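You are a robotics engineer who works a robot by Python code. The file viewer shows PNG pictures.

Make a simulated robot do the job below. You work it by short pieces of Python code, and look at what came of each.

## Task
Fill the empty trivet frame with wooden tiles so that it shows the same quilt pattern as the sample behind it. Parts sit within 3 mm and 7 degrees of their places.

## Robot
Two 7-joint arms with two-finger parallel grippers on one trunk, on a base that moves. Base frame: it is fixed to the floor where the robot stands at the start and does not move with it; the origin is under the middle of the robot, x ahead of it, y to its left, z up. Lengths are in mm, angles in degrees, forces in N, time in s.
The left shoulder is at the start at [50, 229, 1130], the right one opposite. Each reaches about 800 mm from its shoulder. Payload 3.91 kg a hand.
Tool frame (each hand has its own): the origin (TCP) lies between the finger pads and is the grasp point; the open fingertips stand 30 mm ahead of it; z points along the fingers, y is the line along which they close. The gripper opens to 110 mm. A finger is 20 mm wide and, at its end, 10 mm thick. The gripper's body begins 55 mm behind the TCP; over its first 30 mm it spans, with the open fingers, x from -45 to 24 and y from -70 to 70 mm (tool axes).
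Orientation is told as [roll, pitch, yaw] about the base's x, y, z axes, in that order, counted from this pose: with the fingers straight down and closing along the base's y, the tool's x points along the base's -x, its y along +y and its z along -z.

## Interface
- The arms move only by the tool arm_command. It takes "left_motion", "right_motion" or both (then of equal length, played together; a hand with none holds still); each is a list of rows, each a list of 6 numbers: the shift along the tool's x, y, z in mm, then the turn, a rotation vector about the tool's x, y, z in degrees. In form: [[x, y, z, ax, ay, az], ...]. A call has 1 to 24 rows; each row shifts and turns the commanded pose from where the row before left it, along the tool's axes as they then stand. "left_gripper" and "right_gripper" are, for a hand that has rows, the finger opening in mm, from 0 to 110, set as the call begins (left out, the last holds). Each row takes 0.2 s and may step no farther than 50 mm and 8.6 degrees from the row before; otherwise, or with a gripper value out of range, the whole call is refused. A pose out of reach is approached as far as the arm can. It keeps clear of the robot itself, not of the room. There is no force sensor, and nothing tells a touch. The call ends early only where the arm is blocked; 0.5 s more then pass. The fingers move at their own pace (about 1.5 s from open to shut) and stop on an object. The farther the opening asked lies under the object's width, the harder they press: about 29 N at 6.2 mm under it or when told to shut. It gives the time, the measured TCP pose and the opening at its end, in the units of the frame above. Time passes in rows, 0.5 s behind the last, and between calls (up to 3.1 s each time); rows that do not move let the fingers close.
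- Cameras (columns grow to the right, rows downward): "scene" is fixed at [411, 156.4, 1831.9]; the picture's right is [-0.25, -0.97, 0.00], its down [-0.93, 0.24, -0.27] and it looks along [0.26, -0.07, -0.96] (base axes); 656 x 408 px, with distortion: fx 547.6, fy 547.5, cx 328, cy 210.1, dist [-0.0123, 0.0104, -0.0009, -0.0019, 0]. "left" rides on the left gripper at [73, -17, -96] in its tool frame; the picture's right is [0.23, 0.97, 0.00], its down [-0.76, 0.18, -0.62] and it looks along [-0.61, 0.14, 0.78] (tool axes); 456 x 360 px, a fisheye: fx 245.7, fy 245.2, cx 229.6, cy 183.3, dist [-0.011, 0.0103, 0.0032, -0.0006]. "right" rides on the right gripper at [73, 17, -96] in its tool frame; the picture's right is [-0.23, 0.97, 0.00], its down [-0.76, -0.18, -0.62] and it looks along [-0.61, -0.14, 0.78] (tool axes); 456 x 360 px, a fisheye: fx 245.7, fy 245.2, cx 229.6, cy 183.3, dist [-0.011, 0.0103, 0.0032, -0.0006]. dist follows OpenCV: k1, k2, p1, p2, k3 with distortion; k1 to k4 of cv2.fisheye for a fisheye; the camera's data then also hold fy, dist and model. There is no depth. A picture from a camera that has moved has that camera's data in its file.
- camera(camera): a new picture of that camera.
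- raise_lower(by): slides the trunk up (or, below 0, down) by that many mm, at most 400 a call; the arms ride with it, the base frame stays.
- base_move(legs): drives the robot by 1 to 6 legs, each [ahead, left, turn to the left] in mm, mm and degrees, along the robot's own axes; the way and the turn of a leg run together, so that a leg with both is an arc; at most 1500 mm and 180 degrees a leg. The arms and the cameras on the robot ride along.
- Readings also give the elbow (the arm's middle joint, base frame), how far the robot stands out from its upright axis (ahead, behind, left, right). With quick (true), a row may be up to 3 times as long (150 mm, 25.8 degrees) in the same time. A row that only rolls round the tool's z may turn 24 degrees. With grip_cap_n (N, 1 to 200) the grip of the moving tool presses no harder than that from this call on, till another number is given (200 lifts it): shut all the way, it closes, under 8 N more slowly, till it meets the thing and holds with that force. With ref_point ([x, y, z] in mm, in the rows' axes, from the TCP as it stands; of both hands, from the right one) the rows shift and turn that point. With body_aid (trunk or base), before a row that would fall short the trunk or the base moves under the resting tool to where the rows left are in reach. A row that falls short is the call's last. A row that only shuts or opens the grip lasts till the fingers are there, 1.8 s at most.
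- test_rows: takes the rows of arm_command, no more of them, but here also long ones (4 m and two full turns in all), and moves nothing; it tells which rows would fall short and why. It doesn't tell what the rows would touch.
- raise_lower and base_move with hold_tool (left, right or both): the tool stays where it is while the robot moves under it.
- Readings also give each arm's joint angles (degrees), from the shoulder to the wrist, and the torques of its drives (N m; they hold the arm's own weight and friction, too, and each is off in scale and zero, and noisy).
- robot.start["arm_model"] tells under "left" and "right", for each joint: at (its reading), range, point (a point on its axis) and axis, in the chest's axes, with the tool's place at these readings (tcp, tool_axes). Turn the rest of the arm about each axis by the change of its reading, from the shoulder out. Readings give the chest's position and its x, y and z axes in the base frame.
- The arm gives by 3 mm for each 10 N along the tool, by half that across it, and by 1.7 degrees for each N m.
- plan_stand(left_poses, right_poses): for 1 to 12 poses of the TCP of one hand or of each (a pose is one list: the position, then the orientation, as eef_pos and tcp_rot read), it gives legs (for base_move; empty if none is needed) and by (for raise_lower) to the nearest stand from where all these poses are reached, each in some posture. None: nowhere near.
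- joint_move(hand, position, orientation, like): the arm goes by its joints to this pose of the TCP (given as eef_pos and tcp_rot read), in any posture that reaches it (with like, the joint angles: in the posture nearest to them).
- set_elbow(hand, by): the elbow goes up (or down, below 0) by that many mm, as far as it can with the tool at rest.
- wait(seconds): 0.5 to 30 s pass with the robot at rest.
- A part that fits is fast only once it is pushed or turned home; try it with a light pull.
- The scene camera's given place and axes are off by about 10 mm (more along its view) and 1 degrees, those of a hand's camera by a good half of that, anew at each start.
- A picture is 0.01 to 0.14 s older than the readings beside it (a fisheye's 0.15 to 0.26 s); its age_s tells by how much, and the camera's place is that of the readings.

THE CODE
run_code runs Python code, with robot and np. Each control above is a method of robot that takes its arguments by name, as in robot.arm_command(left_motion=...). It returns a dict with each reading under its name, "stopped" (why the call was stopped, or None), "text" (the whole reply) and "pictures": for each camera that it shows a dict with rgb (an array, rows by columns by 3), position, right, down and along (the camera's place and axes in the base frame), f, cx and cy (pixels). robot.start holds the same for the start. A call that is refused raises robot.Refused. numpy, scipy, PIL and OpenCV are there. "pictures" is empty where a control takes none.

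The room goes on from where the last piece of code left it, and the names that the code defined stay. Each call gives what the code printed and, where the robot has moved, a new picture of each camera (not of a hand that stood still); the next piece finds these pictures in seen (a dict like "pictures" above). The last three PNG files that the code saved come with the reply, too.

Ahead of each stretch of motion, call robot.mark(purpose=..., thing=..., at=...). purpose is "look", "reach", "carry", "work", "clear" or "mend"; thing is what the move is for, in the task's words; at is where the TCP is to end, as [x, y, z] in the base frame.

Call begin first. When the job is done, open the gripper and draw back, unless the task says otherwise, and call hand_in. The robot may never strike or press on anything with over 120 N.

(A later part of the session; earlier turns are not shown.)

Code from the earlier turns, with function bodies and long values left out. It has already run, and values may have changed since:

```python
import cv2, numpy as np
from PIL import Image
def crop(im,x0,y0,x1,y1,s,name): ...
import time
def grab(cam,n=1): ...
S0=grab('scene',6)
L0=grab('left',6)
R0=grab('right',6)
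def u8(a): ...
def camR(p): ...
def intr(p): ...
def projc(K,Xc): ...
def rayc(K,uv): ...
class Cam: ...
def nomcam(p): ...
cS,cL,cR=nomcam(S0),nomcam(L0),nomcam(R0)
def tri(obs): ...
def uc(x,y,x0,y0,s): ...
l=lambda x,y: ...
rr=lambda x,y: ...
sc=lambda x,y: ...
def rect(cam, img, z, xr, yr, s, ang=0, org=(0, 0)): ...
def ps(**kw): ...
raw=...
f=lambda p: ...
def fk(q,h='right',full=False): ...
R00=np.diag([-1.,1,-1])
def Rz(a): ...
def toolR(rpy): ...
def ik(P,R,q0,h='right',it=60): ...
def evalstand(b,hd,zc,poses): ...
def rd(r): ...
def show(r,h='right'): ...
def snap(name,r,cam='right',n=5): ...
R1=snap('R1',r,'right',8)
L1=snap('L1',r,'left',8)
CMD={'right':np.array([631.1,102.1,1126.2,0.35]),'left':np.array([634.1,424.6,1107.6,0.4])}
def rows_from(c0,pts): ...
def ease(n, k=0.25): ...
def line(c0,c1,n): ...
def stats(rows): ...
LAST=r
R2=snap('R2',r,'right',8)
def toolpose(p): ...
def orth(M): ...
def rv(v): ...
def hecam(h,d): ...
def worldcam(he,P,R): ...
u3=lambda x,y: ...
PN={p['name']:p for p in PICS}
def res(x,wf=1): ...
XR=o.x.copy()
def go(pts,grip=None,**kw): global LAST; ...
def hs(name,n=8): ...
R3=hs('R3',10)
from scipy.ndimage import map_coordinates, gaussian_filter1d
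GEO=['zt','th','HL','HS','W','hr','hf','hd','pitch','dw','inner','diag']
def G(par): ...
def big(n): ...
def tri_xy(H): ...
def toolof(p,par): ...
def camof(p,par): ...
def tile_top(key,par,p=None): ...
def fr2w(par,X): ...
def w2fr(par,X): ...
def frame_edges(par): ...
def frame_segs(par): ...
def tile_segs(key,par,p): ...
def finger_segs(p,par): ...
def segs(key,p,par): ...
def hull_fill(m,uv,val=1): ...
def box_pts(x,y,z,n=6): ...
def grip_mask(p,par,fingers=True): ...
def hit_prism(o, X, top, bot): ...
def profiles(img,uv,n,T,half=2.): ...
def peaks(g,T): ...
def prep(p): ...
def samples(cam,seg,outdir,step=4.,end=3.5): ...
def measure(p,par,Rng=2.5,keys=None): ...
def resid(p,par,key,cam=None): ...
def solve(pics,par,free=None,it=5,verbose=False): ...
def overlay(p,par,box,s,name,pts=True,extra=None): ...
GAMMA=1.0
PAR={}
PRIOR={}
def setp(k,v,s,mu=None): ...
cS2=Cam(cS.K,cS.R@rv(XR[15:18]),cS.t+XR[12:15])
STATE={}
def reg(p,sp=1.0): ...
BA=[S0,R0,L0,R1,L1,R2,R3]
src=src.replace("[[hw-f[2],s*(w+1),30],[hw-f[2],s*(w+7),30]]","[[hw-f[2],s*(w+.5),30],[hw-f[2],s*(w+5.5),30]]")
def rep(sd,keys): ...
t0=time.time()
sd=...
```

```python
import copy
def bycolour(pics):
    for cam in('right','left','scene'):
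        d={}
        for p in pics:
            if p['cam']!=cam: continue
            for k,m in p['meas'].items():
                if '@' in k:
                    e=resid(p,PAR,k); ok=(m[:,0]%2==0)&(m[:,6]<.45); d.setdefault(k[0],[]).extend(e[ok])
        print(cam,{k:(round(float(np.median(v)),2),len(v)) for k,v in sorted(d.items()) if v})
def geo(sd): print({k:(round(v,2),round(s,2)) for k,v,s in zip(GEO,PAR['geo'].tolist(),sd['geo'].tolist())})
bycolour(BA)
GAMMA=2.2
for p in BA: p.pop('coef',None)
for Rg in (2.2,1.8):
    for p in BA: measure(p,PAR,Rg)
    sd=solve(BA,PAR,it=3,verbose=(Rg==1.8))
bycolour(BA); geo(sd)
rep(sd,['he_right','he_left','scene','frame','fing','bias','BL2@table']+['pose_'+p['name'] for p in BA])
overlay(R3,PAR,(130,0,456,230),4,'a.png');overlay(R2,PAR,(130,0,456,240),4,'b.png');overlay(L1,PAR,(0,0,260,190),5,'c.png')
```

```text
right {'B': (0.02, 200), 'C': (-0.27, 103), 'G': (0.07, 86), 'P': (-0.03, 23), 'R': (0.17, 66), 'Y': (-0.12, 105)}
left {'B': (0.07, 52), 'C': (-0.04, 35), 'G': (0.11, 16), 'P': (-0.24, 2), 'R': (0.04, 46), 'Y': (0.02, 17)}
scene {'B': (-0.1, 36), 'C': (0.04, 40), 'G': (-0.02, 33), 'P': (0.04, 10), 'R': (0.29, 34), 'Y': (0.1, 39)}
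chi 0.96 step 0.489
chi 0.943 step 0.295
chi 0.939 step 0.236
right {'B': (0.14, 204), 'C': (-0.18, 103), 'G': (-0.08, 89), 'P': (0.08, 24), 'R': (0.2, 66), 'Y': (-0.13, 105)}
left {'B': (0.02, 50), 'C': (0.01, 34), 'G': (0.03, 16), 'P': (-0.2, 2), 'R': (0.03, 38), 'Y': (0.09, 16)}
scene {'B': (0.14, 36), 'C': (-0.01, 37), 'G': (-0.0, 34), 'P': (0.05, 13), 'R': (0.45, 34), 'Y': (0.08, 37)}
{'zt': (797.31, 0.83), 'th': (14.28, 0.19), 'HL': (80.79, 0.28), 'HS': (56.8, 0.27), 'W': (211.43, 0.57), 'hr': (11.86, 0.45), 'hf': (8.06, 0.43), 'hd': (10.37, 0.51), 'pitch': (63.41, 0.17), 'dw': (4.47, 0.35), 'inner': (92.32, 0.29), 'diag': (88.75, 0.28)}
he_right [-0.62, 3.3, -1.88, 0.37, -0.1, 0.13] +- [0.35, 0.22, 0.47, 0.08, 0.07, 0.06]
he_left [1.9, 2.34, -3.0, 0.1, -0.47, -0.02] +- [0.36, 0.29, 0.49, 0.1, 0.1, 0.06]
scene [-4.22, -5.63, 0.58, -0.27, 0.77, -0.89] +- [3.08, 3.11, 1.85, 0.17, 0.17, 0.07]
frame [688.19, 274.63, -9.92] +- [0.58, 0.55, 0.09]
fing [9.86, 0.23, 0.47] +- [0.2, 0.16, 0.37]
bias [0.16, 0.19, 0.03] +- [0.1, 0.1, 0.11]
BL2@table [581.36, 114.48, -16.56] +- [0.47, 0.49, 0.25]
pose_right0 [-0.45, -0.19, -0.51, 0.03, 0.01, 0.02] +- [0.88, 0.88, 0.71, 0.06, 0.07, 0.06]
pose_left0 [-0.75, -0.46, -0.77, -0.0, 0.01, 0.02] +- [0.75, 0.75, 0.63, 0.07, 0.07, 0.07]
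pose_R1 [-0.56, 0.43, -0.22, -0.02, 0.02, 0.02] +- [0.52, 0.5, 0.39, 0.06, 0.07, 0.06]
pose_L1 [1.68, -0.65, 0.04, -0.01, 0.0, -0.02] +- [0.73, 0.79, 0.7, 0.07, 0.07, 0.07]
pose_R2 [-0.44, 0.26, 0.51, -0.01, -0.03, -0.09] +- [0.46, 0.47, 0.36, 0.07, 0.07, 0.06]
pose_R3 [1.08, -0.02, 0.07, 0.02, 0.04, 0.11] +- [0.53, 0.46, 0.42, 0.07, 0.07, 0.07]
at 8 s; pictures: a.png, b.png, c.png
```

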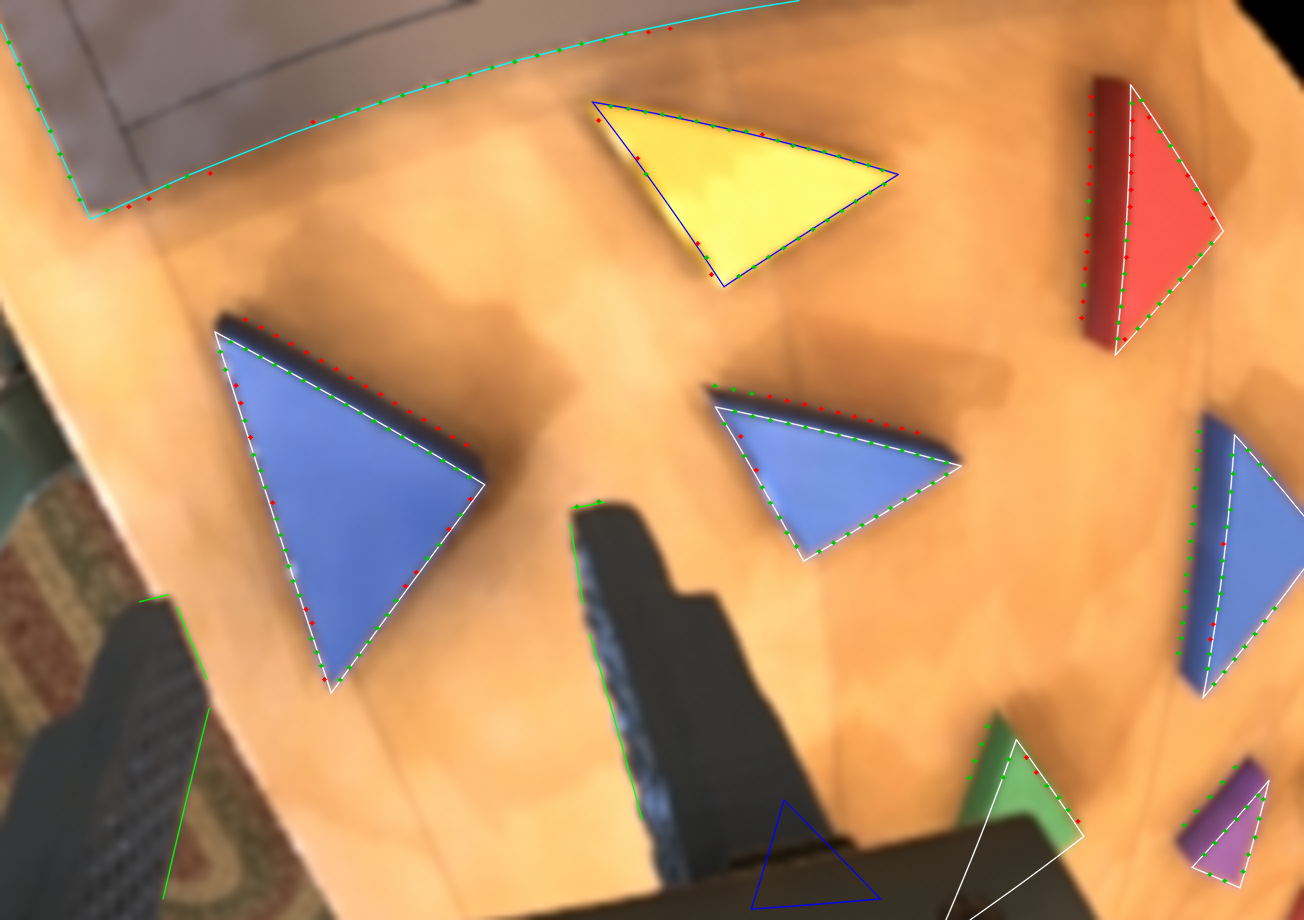

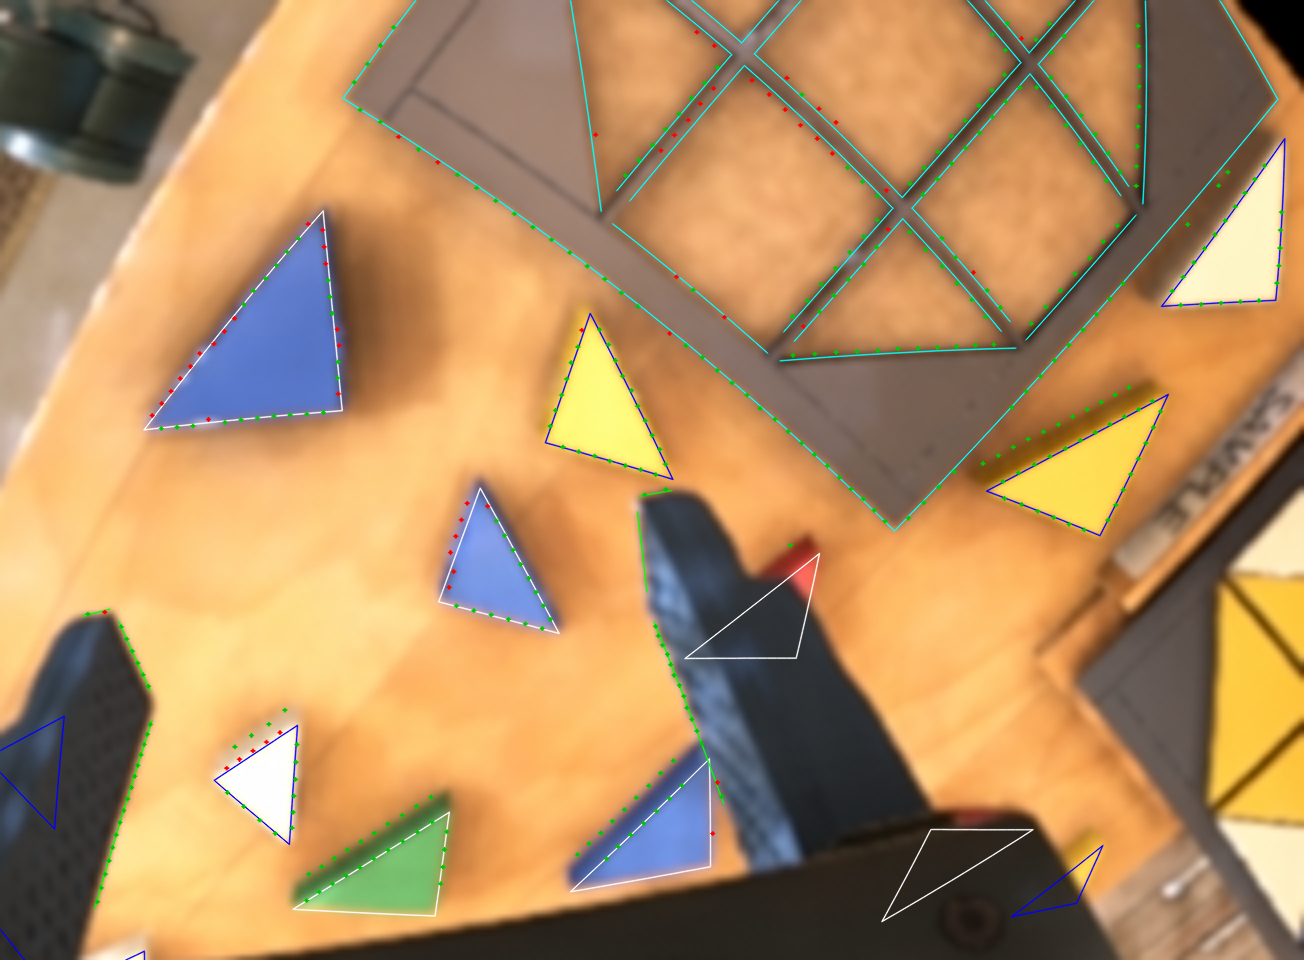

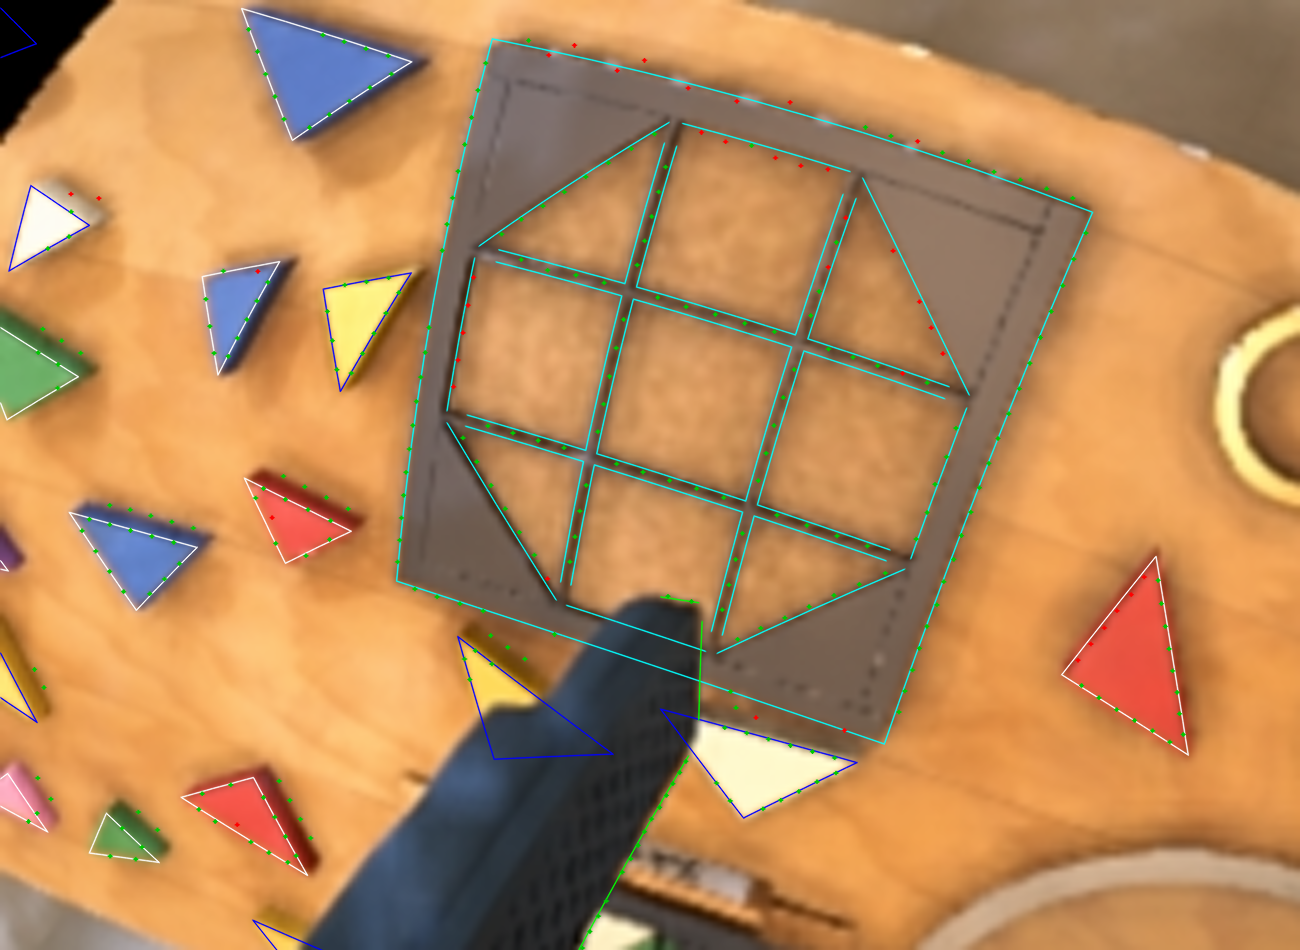

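```python
GAMMA=1.0
for p in BA: p.pop('coef',None)
for Rg in (2.2,1.8):
    for p in BA: measure(p,PAR,Rg)
    sd=solve(BA,PAR,it=3)
geo(sd); rep(sd,['he_right','frame','BL2@table','pose_R3'])
def yaw_of(R): M=R@R00; return np.degrees(np.arctan2(M[1,0],M[0,0]))
def wrap(a): return (a+180)%360-180
def offset(p):
    P,R=toolof(p,PAR); return np.r_[P-p['cmd'][:3],wrap(yaw_of(R)-p['cmd'][3])]
OFF=offset(R3); print(OFF)
g=G(PAR); v=PAR['BL2@table']
tgt=np.array([v[0],v[1],g['zt']+g['th']-5+30,v[2]-90])-OFF; print(tgt)
r=go(line(CMD['right'],tgt,4))
R4=hs('R4',10); reg(R4,.6); R4['usefing']=[0,1,2,4,5]; BA.append(R4)
for Rg in (3,1.8):
    measure(R4,PAR,Rg); sd=solve(BA,PAR,it=3)
geo(sd); rep(sd,['he_right','frame','fing','BL2@table','pose_R3','pose_R4']); print(offset(R3),offset(R4))
P,R=toolof(R4,PAR); print('tile in tool',((tile_top('BL2@table',PAR)[0]-P)@R).round(2))
overlay(R4,PAR,(130,0,456,240),4,'a.png')
```

```text
{'zt': (798.43, 0.83), 'th': (12.63, 0.19), 'HL': (81.87, 0.28), 'HS': (57.75, 0.28), 'W': (211.18, 0.57), 'hr': (10.34, 0.46), 'hf': (7.57, 0.43), 'hd': (8.65, 0.51), 'pitch': (63.28, 0.17), 'dw': (4.59, 0.35), 'inner': (92.17, 0.29), 'diag': (88.53, 0.28)}
he_right [-0.87, 3.26, -1.53, 0.42, -0.09, 0.14] +- [0.35, 0.22, 0.47, 0.08, 0.07, 0.06]
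frame [688.1, 274.49, -9.94] +- [0.58, 0.55, 0.09]
BL2@table [581.4, 114.47, -16.57] +- [0.47, 0.49, 0.23]
pose_R3 [1.11, 0.15, 0.1, 0.02, 0.05, 0.13] +- [0.53, 0.46, 0.42, 0.07, 0.07, 0.06]
[0.60550026 0.89534845 0.50167563 0.03112287]
[ 580.79191776  113.5767944   835.5555927  -106.59746066]
t 8.7 stopped None | pos [580.0, 113.3, 835.5] rot [-0.2, -0.3, -106.5] w 60.0 | q [81.1, 47.2, -103.8, 126.5, -107.1, 77.7, 8.8] elbow [520.9, -174.3, 1097.9] chest [248.9, 270.0, 1135.6]
   cmd [ 580.79  113.58  835.56 -106.6 ] rows (4, np.float64(14.7), np.float64(0.2)) 
{'zt': (798.07, 0.65), 'th': (12.81, 0.16), 'HL': (81.72, 0.25), 'HS': (57.45, 0.21), 'W': (211.48, 0.5), 'hr': (10.94, 0.4), 'hf': (7.77, 0.42), 'hd': (9.14, 0.49), 'pitch': (63.34, 0.15), 'dw': (4.64, 0.35), 'inner': (92.2, 0.26), 'diag': (88.55, 0.26)}
he_right [-0.54, 3.46, -2.08, 0.42, -0.13, 0.15] +- [0.32, 0.2, 0.41, 0.07, 0.07, 0.05]
frame [687.64, 274.73, -9.96] +- [0.47, 0.47, 0.09]
fing [9.78, 0.4, 0.36] +- [0.19, 0.13, 0.37]
BL2@table [580.86, 114.39, -16.65] +- [0.37, 0.41, 0.18]
pose_R3 [0.44, -0.05, -0.27, 0.02, 0.07, 0.18] +- [0.41, 0.37, 0.32, 0.07, 0.07, 0.06]
pose_R4 [0.86, 0.2, 0.41, -0.03, -0.01, -0.11] +- [0.39, 0.37, 0.32, 0.07, 0.07, 0.06]
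[-0.06497502  0.69675687  0.13387038  0.07518451] [ 0.46260968  0.05792887  0.38517423 -0.00790512]
tile in tool [[  0.74  19.91  24.99]
 [ 41.62 -20.92  24.89]
 [-40.09 -20.97  25.35]]
at 9 s; pictures: scene, right, a.png
```

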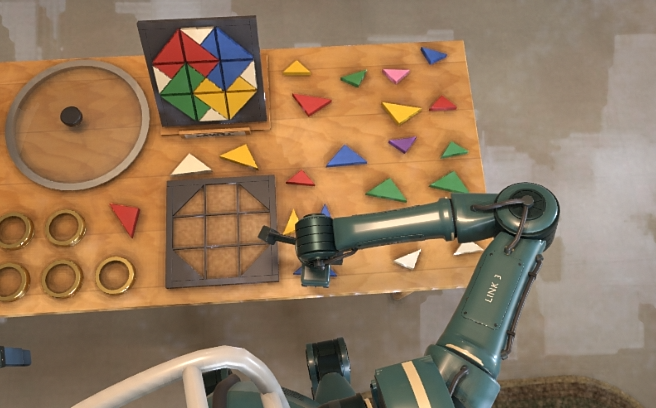

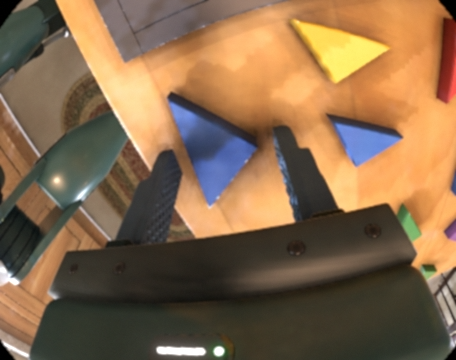

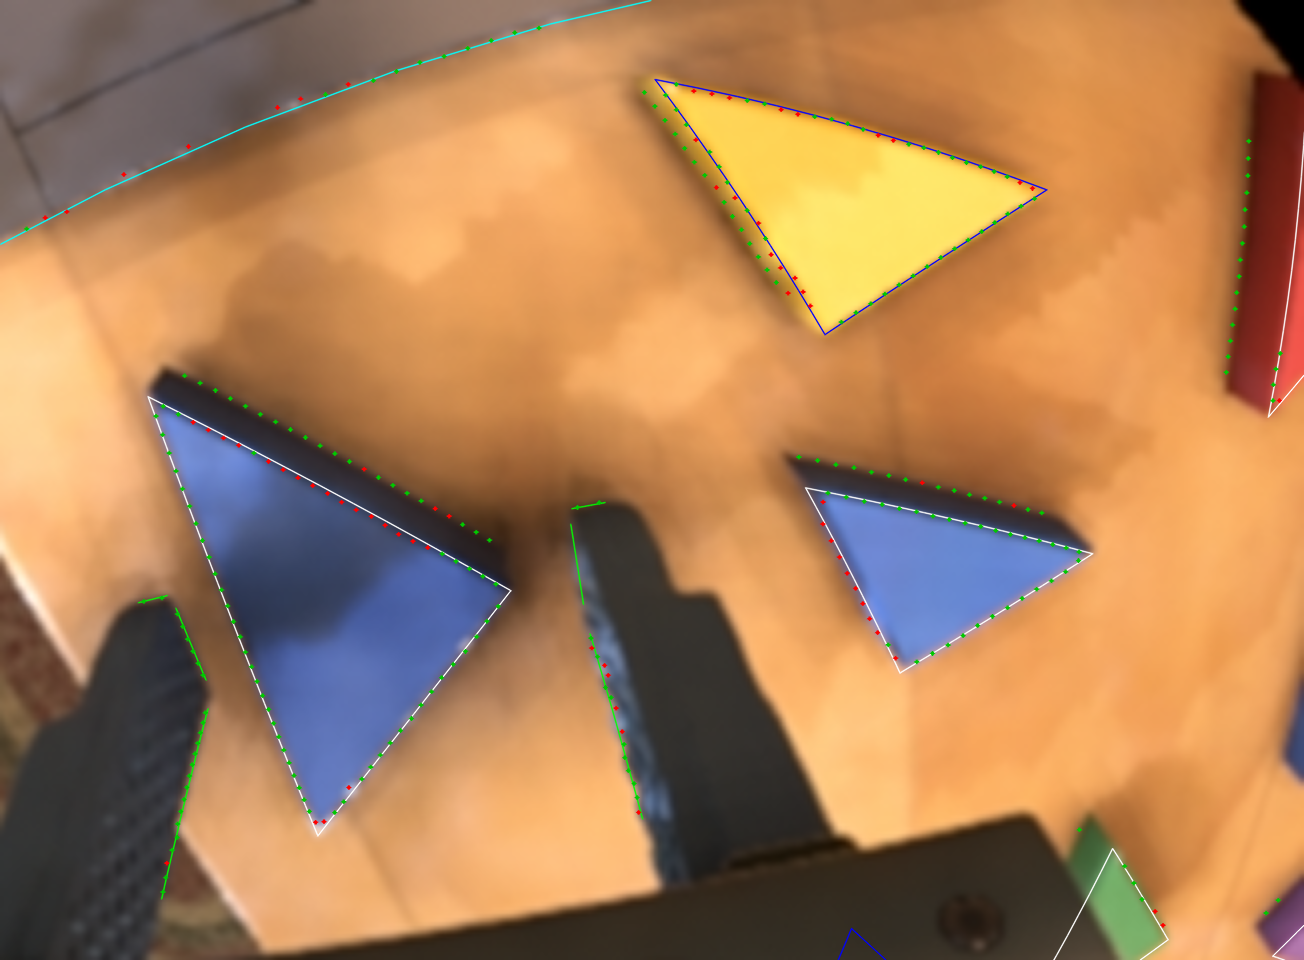

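```python
r=go([CMD['right']],grip=0,grip_cap_n=8)
R5=hs('R5',10)
crop(u8(R5['avg']),130,40,330,240,6,'a.png')
```

```text
t 10.5 stopped None | pos [579.9, 113.8, 835.5] rot [-0.2, -0.3, -106.5] w 41.0 | q [81.1, 47.2, -103.8, 126.5, -107.1, 77.7, 8.8] elbow [525.5, -173.4, 1096.4] chest [248.9, 270.1, 1135.6]
   cmd [ 580.79  113.58  835.56 -106.6 ] rows (1, np.float64(0.0), np.float64(0.0))
at 11 s; pictures: scene, right, a.png
```

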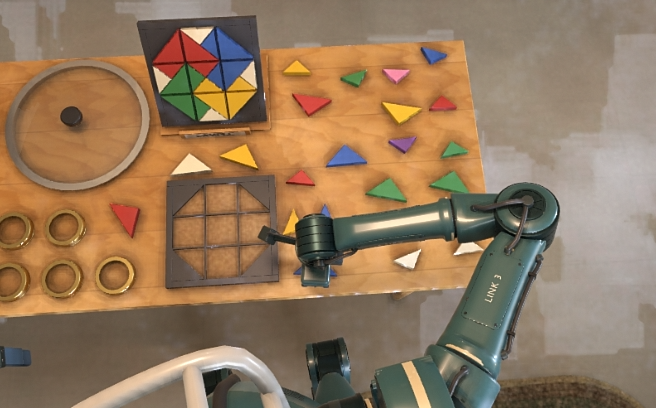

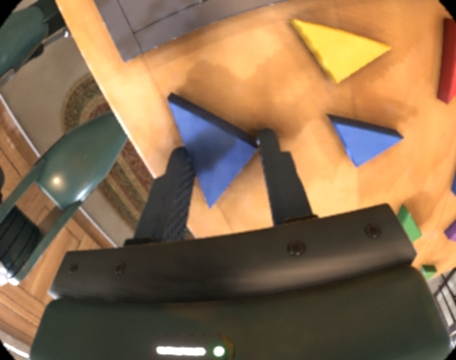

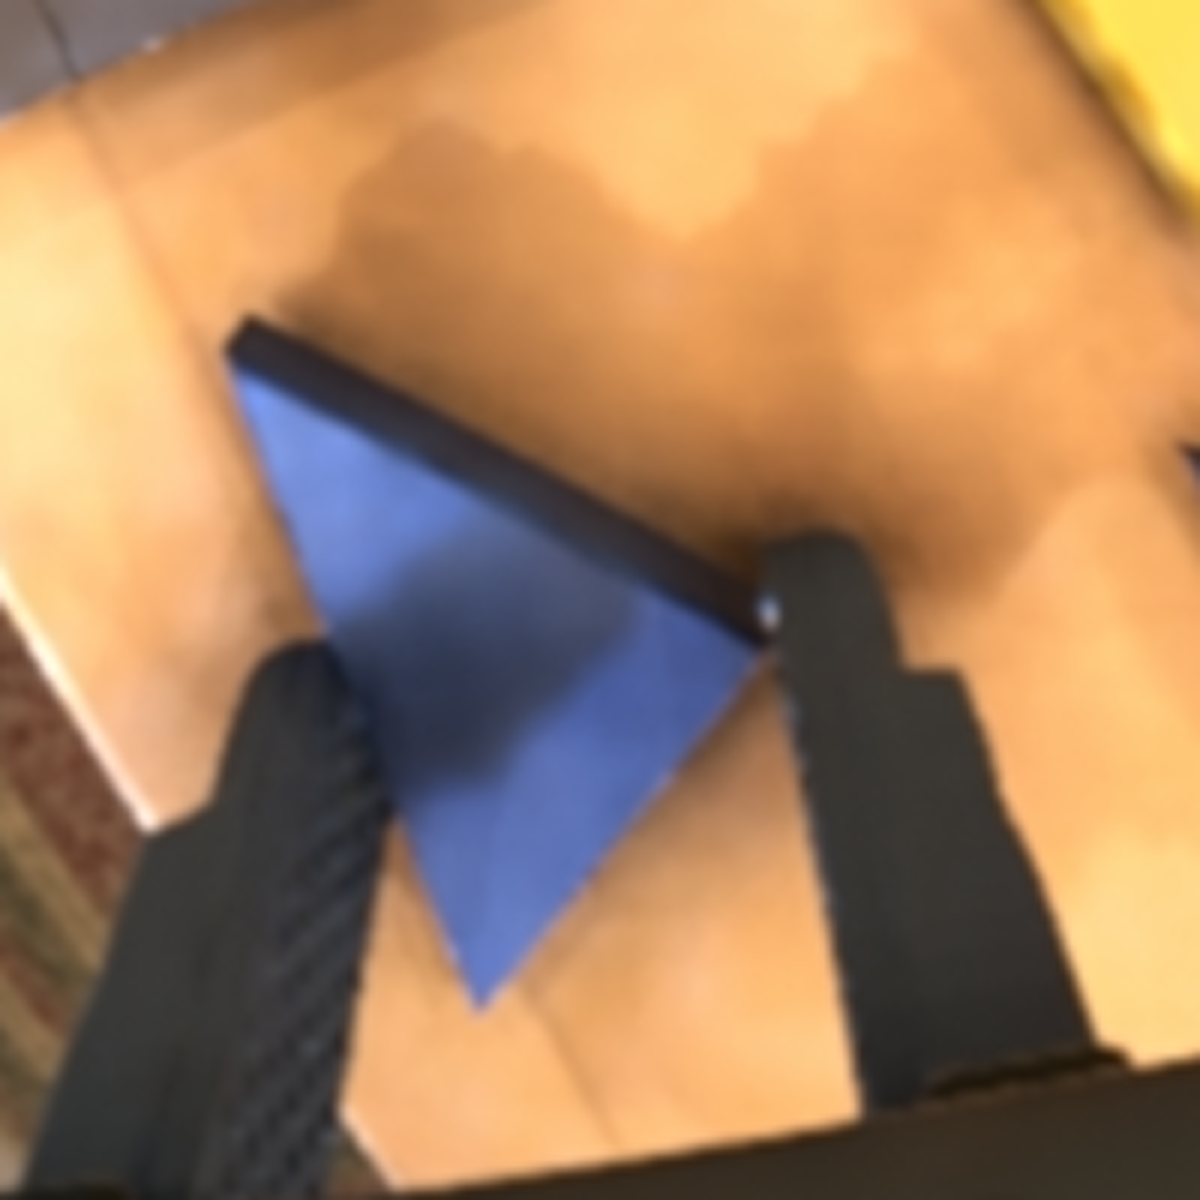

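```python
DIRS={'far':1,'mid':0,'near':-1,'left':1,'right':-1}
PLAN={ # tile: (row, column, direction of the tip in the frame)
'BL2':('mid','right',45),'BL1':('far','right',135),'GL1':('mid','left',-135),'GL2':('near','left',-45),'YL2':('near','mid',-45),'YL1':('near','right',45),
'RL1':('far','mid',135),'RL2':('far','left',-135),'Rs1':('mid','left',180),'Rs2':('mid','mid',180),'Bs1':('far','mid',90),'Bs2':('mid','mid',90),
'Ys1':('mid','right',0),'Ys2':('mid','mid',0),'Gs1':('near','mid',-90),'Gs2':('mid','mid',-90),'Cs1':('far','mid',180),'Cs4':('mid','left',-90),'Cs2':('near','mid',0),'Cs3':('mid','right',90)}
DW=3.0
def nominal(n,par=None):
    # grasp centre (u,v) and angle in the frame
    g=G(par or PAR); S=g['pitch']-DW; r_,c_,a=PLAN[n]; c=np.array([DIRS[r_],DIRS[c_]])*g['pitch']; d=np.array([np.cos(np.radians(a)),np.sin(np.radians(a))])
    if big(n): alt=g['HL']/2; de=(S/2**.5-alt)*(2**.5-1); return np.r_[c+d*(de+alt/2),a]
    alt=g['HS']/2; de=(S/2-alt)*(2**.5-1); return np.r_[c-d*(S/2-de-alt/2),a]
def f2w(t): return np.r_[fr2w(PAR,[t[0],t[1],0])[0,:2],t[2]+PAR['frame'][2]]
def w2f(t): return np.r_[w2fr(PAR,[t[0],t[1],0])[0,:2],wrap(t[2]-PAR['frame'][2])]
def smooth(x): x=np.clip(x,0,1); return x*x*(3-2*x)
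def arc(c0,c1,zp,up0=1,dn1=1,vmax=42.,wmax=8.5,via=None):
    # rise first, travel and turn, sink last; up0/dn1 rows go straight up/down
    c0=np.array(c0,float);c1=np.array(c1,float); D=np.linalg.norm(c1[:2]-c0[:2])*(1.15 if via is not None else 1); A=abs(c1[3]-c0[3])
    for m in range(3,40):
        s=ease(m,min(.25,2.5/m))
        ds=np.diff(np.r_[0,s]).max()
        if ds*D<=vmax and ds*A<=wmax: break
    s=np.r_[np.zeros(up0),s,np.ones(dn1)]; n=len(s); k=np.arange(1,n+1); m0=min(up0+2,n//2); m1=min(dn1+2,n-m0)
    z=np.where(k<=m0,c0[2]+(zp-c0[2])*np.sin(np.pi/2*np.minimum(1,k/m0)),c1[2]+(zp-c1[2])*smooth((n-k)/m1))
    P=c0+s[:,None]*(c1-c0); P[:,2]=z
    if via is not None: P[:,:2]+=(4*s*(1-s))[:,None]*(np.array(via)-(c0[:2]+c1[:2])/2)
    return list(P)
def hand_state(n,side,z=25.,sz=.3):
    # side +1: tip at the +y finger
    key=n+'@hand'; setp(key,[0,0,z,90*side,0,0],[3,.5,sz,1.5,.3,.3]); STATE[n]=key; return key
hand_state('BL2',1); PAR['BL2@hand'][0]=.74
reg(R5,.6); R5['usefing']=[5]; BA.append(R5); measure(R5,PAR,2.5); sd=solve([R5],PAR,free=['pose_R5','BL2@hand']); rep(sd,['pose_R5','BL2@hand'])
def tool_for(n,tw,ztop,yaw_near):
    # upright tool pose that puts the held tile at tw=(x,y,a) with its top at ztop
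    v=PAR[STATE[n]]; yaw=tw[2]-v[3]; yaw=yaw_near+wrap(yaw-yaw_near)
    return np.r_[np.r_[tw[:2],ztop]-toolR([0,0,yaw])@v[:3],yaw]
g=G(PAR); tw=f2w(nominal('BL2')); print(nominal('BL2'),tw)
OFF=(offset(R3)+offset(R4))/2
tg=tool_for('BL2',tw,g['zt']+g['hr']+4.5+g['th'],-55)-OFF
pts=arc(CMD['right'],tg,872); print(np.round(pts,1)); print(robot.test_rows(right_motion=rows_from(CMD['right'],pts))['text'])
robot.mark(purpose='carry',thing='large blue tile',at=[float(x) for x in tg[:3]-[0,0,7]])
r=go(pts)
R6=hs('R6',10); reg(R6,.6); BA.append(R6)
overlay(R6,PAR,(60,0,456,240),3,'a.png')
```

```text
pose_R5 [0.86, -0.14, -0.26, -0.02, -0.01, -0.08] +- [0.1, 0.12, 0.15, 0.06, 0.07, 0.05]
BL2@hand [-0.28, -0.58, 25.11, 89.88, -0.06, 0.18] +- [0.21, 0.11, 0.26, 0.22, 0.29, 0.28]
[ 14.97554501 -48.36585413  45.        ] [694.02526517 224.49954087  35.03834654]
[[ 580.8  113.6  853.8 -106.6]
 [ 587.3  119.9  867.1 -103.6]
 [ 602.5  134.8  872.   -96.7]
 [ 620.   152.   872.   -88.7]
 [ 637.5  169.1  872.   -80.7]
 [ 655.   186.3  872.   -72.8]
 [ 672.5  203.4  872.   -64.8]
 [ 687.7  218.3  866.6  -57.8]
 [ 694.1  224.7  856.6  -54.9]
 [ 694.1  224.7  851.2  -54.9]]
every row is in reach
t 12.9 stopped None | pos [693.5, 226.2, 850.2] rot [-0.2, 0.0, -54.9] w 41.0 | q [84.9, 21.0, -100.8, 94.2, -95.8, 77.9, -50.5] elbow [595.7, -50.7, 1107.0] chest [248.8, 269.9, 1135.7]
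   cmd [694.14 224.69 851.16 -54.88] rows (10, np.float64(24.5), np.float64(8.0))
at 13 s; pictures: scene, right, a.png
```

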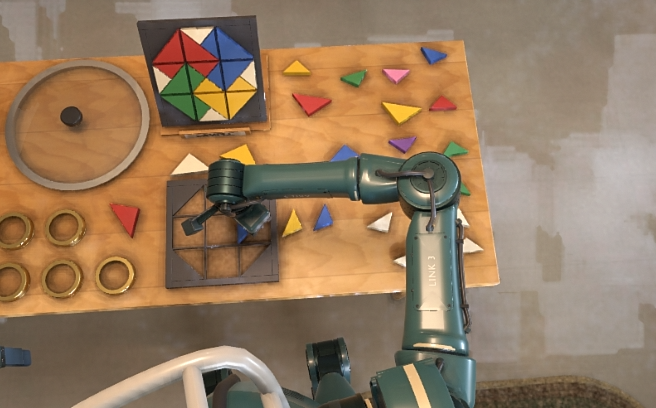

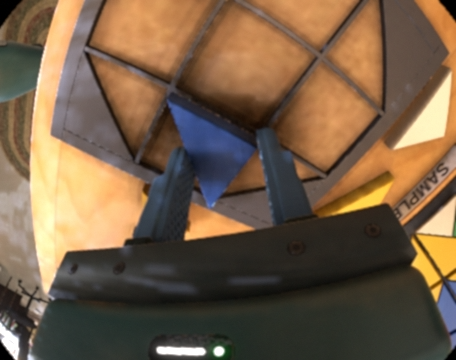

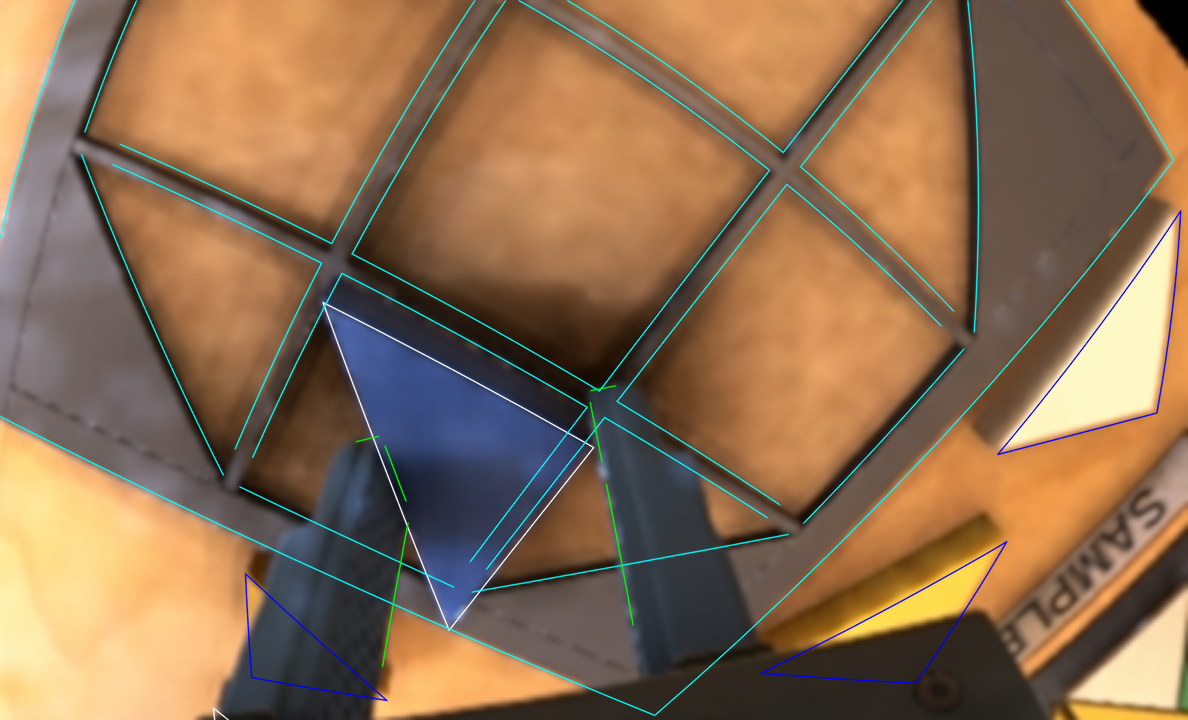

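```python
def gam(a,g=.6): return u8(255*(np.clip(a,0,255)/255)**g)
crop(gam(R6['avg']),50,10,250,210,6,'a.png');crop(gam(R6['avg']),220,0,420,200,6,'b.png')
import matplotlib; matplotlib.use('Agg'); import matplotlib.pyplot as plt
cam=camof(R6,PAR); g=G(PAR); a=g['pitch']/2
fig,ax=plt.subplots(3,3,figsize=(14,11))
def prof(p,cam,A,B,n,z,rng=8):
    t=np.arange(-rng,rng,.1); X=np.array(A)+np.linspace(0,1,25)[:,None,None]*(np.array(B,float)-A)+t[None,:,None]*np.array(n)
    W=fr2w(PAR,np.c_[X.reshape(-1,2),np.full(X.size//2,z)]); uv=cam.proj(W)
    Y=np.stack([map_coordinates(p['avg'][...,c],[uv[:,1],uv[:,0]],order=3).reshape(25,-1).mean(0) for c in range(3)],1)
    d=w2fr(PAR,cam.t)[0]; sl=((np.array(A)+B)/2-d[:2])@np.array(n)/(d[2]-z); return t,Y,sl
for A_,(A,B,n) in zip(ax.ravel(),[([-a,-15],[-a,15],[1,0]),([a,-5],[a,20],[1,0]),([45,a],[75,a],[0,1]),([-75,-a],[-45,-a],[0,1]),([0,a],[20,a],[0,1]),([92,-15],[92,15],[1,0]),([-92,-20],[-92,0],[1,0]),([50,75],[70,55],[.7071,.7071]),([-50,-75],[-70,-55],[-.7071,-.7071])]):
    t,Y,sl=prof(R6,cam,A,B,n,10.5)
    for c in range(3): A_.plot(t,Y[:,c],'rgb'[c])
    A_.set_title(f'{np.round(A)} n{n} slope {sl:.2f}'); A_.grid(); A_.set_xticks(range(-8,9))
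plt.tight_layout(); plt.savefig('c.png',dpi=85); plt.close()
```

```text
Traceback (most recent call last):
  File "code20", line 3, in <module>
    import matplotlib; matplotlib.use('Agg'); import matplotlib.pyplot as plt
    ^^^^^^^^^^^^^^^^^
ModuleNotFoundError: No module named 'matplotlib'
at 13 s; pictures: a.png, b.png
```

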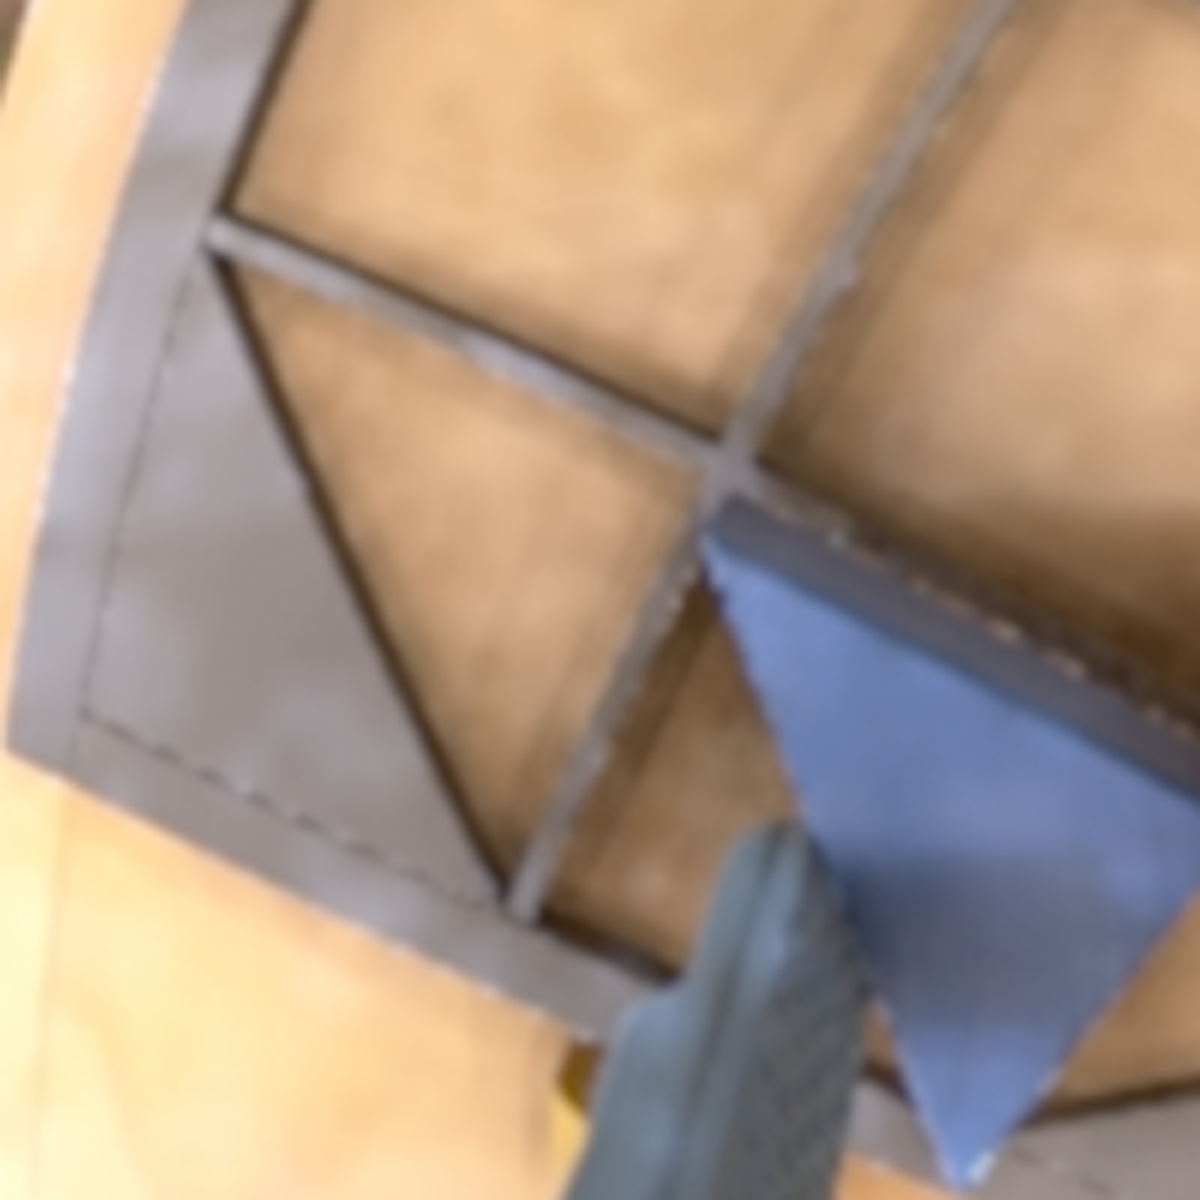

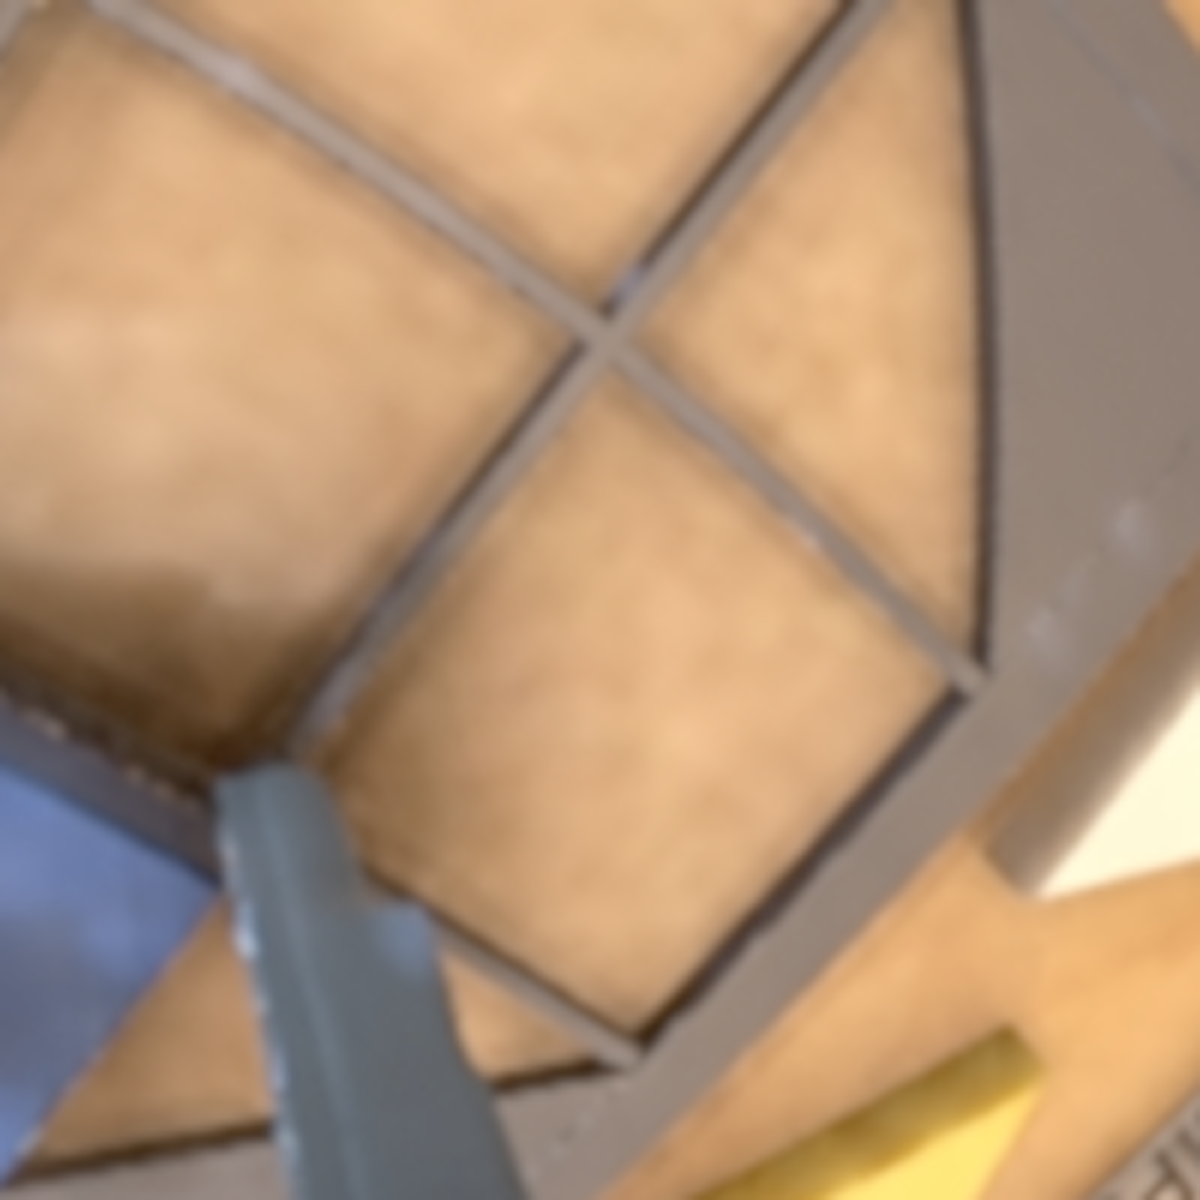

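```python
def prof(p,cam,A,B,n,z,rng=8):
    t=np.arange(-rng,rng,.1); X=np.array(A)+np.linspace(0,1,25)[:,None,None]*(np.array(B,float)-A)+t[None,:,None]*np.array(n)
    W=fr2w(PAR,np.c_[X.reshape(-1,2),np.full(X.size//2,z)]); uv=cam.proj(W)
    Y=np.stack([map_coordinates(p['avg'][...,c],[uv[:,1],uv[:,0]],order=3).reshape(25,-1).mean(0) for c in range(3)],1)
    d=w2fr(PAR,cam.t)[0]; sl=((np.array(A)+B)/2-d[:2])@np.array(n)/(d[2]-z); return t,Y,sl
def plots(L,name,nc=3,w=420,h=300):
    nr=-(-len(L)//nc); im=np.full((nr*h,nc*w,3),255,np.uint8)
    for i,(t,Y,title) in enumerate(L):
        ox,oy=(i%nc)*w,(i//nc)*h; fx=lambda x:ox+10+(x-t[0])/(t[-1]-t[0])*(w-20); ym=Y.max()*1.05
        for k in range(int(np.ceil(t[0])),int(t[-1])+1):
            cv2.line(im,(int(fx(k)),oy+20),(int(fx(k)),oy+h-20),(0,0,0) if k==0 else (215,215,215),1); cv2.putText(im,str(k),(int(fx(k))-6,oy+h-6),0,.35,(0,0,0),1)
        for y,col in zip(list(Y.T)+[Y[:,0]-Y[:,2]],[(255,0,0),(0,160,0),(0,0,255),(0,0,0)]):
            cv2.polylines(im,[np.c_[fx(t),oy+h-20-y/ym*(h-40)].round().astype(np.int32)],False,col,1,cv2.LINE_AA)
        cv2.putText(im,title,(ox+10,oy+14),0,.45,(0,0,0),1)
    Image.fromarray(im).save(name)
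measure(R6,PAR,3); sd=solve([R6],PAR,free=['pose_R6']); rep(sd,['pose_R6'])
cam=camof(R6,PAR); g=G(PAR); a=g['pitch']/2; L=[]
for (A,B,n) in [([-a,-15],[-a,15],[1,0]),([a,-5],[a,20],[1,0]),([45,a],[75,a],[0,1]),([-75,-a],[-45,-a],[0,1]),([0,a],[20,a],[0,1]),([93,-15],[93,15],[1,0]),([-93,-20],[-93,0],[1,0]),([51.6,75],[71.6,55],[.7071,.7071]),([-51.6,-75],[-71.6,-55],[-.7071,-.7071])]:
    t,Y,sl=prof(R6,cam,A,B,n,g['hr']); L.append((t,Y,f'{np.round(A)} n{np.round(n,1)} slope {sl:.2f}'))
plots(L,'c.png')
```

```text
pose_R6 [-0.4, 0.54, 0.56, 0.05, -0.34, -0.15] +- [0.11, 0.1, 0.1, 0.06, 0.05, 0.05]
at 13 s; pictures: c.png
```

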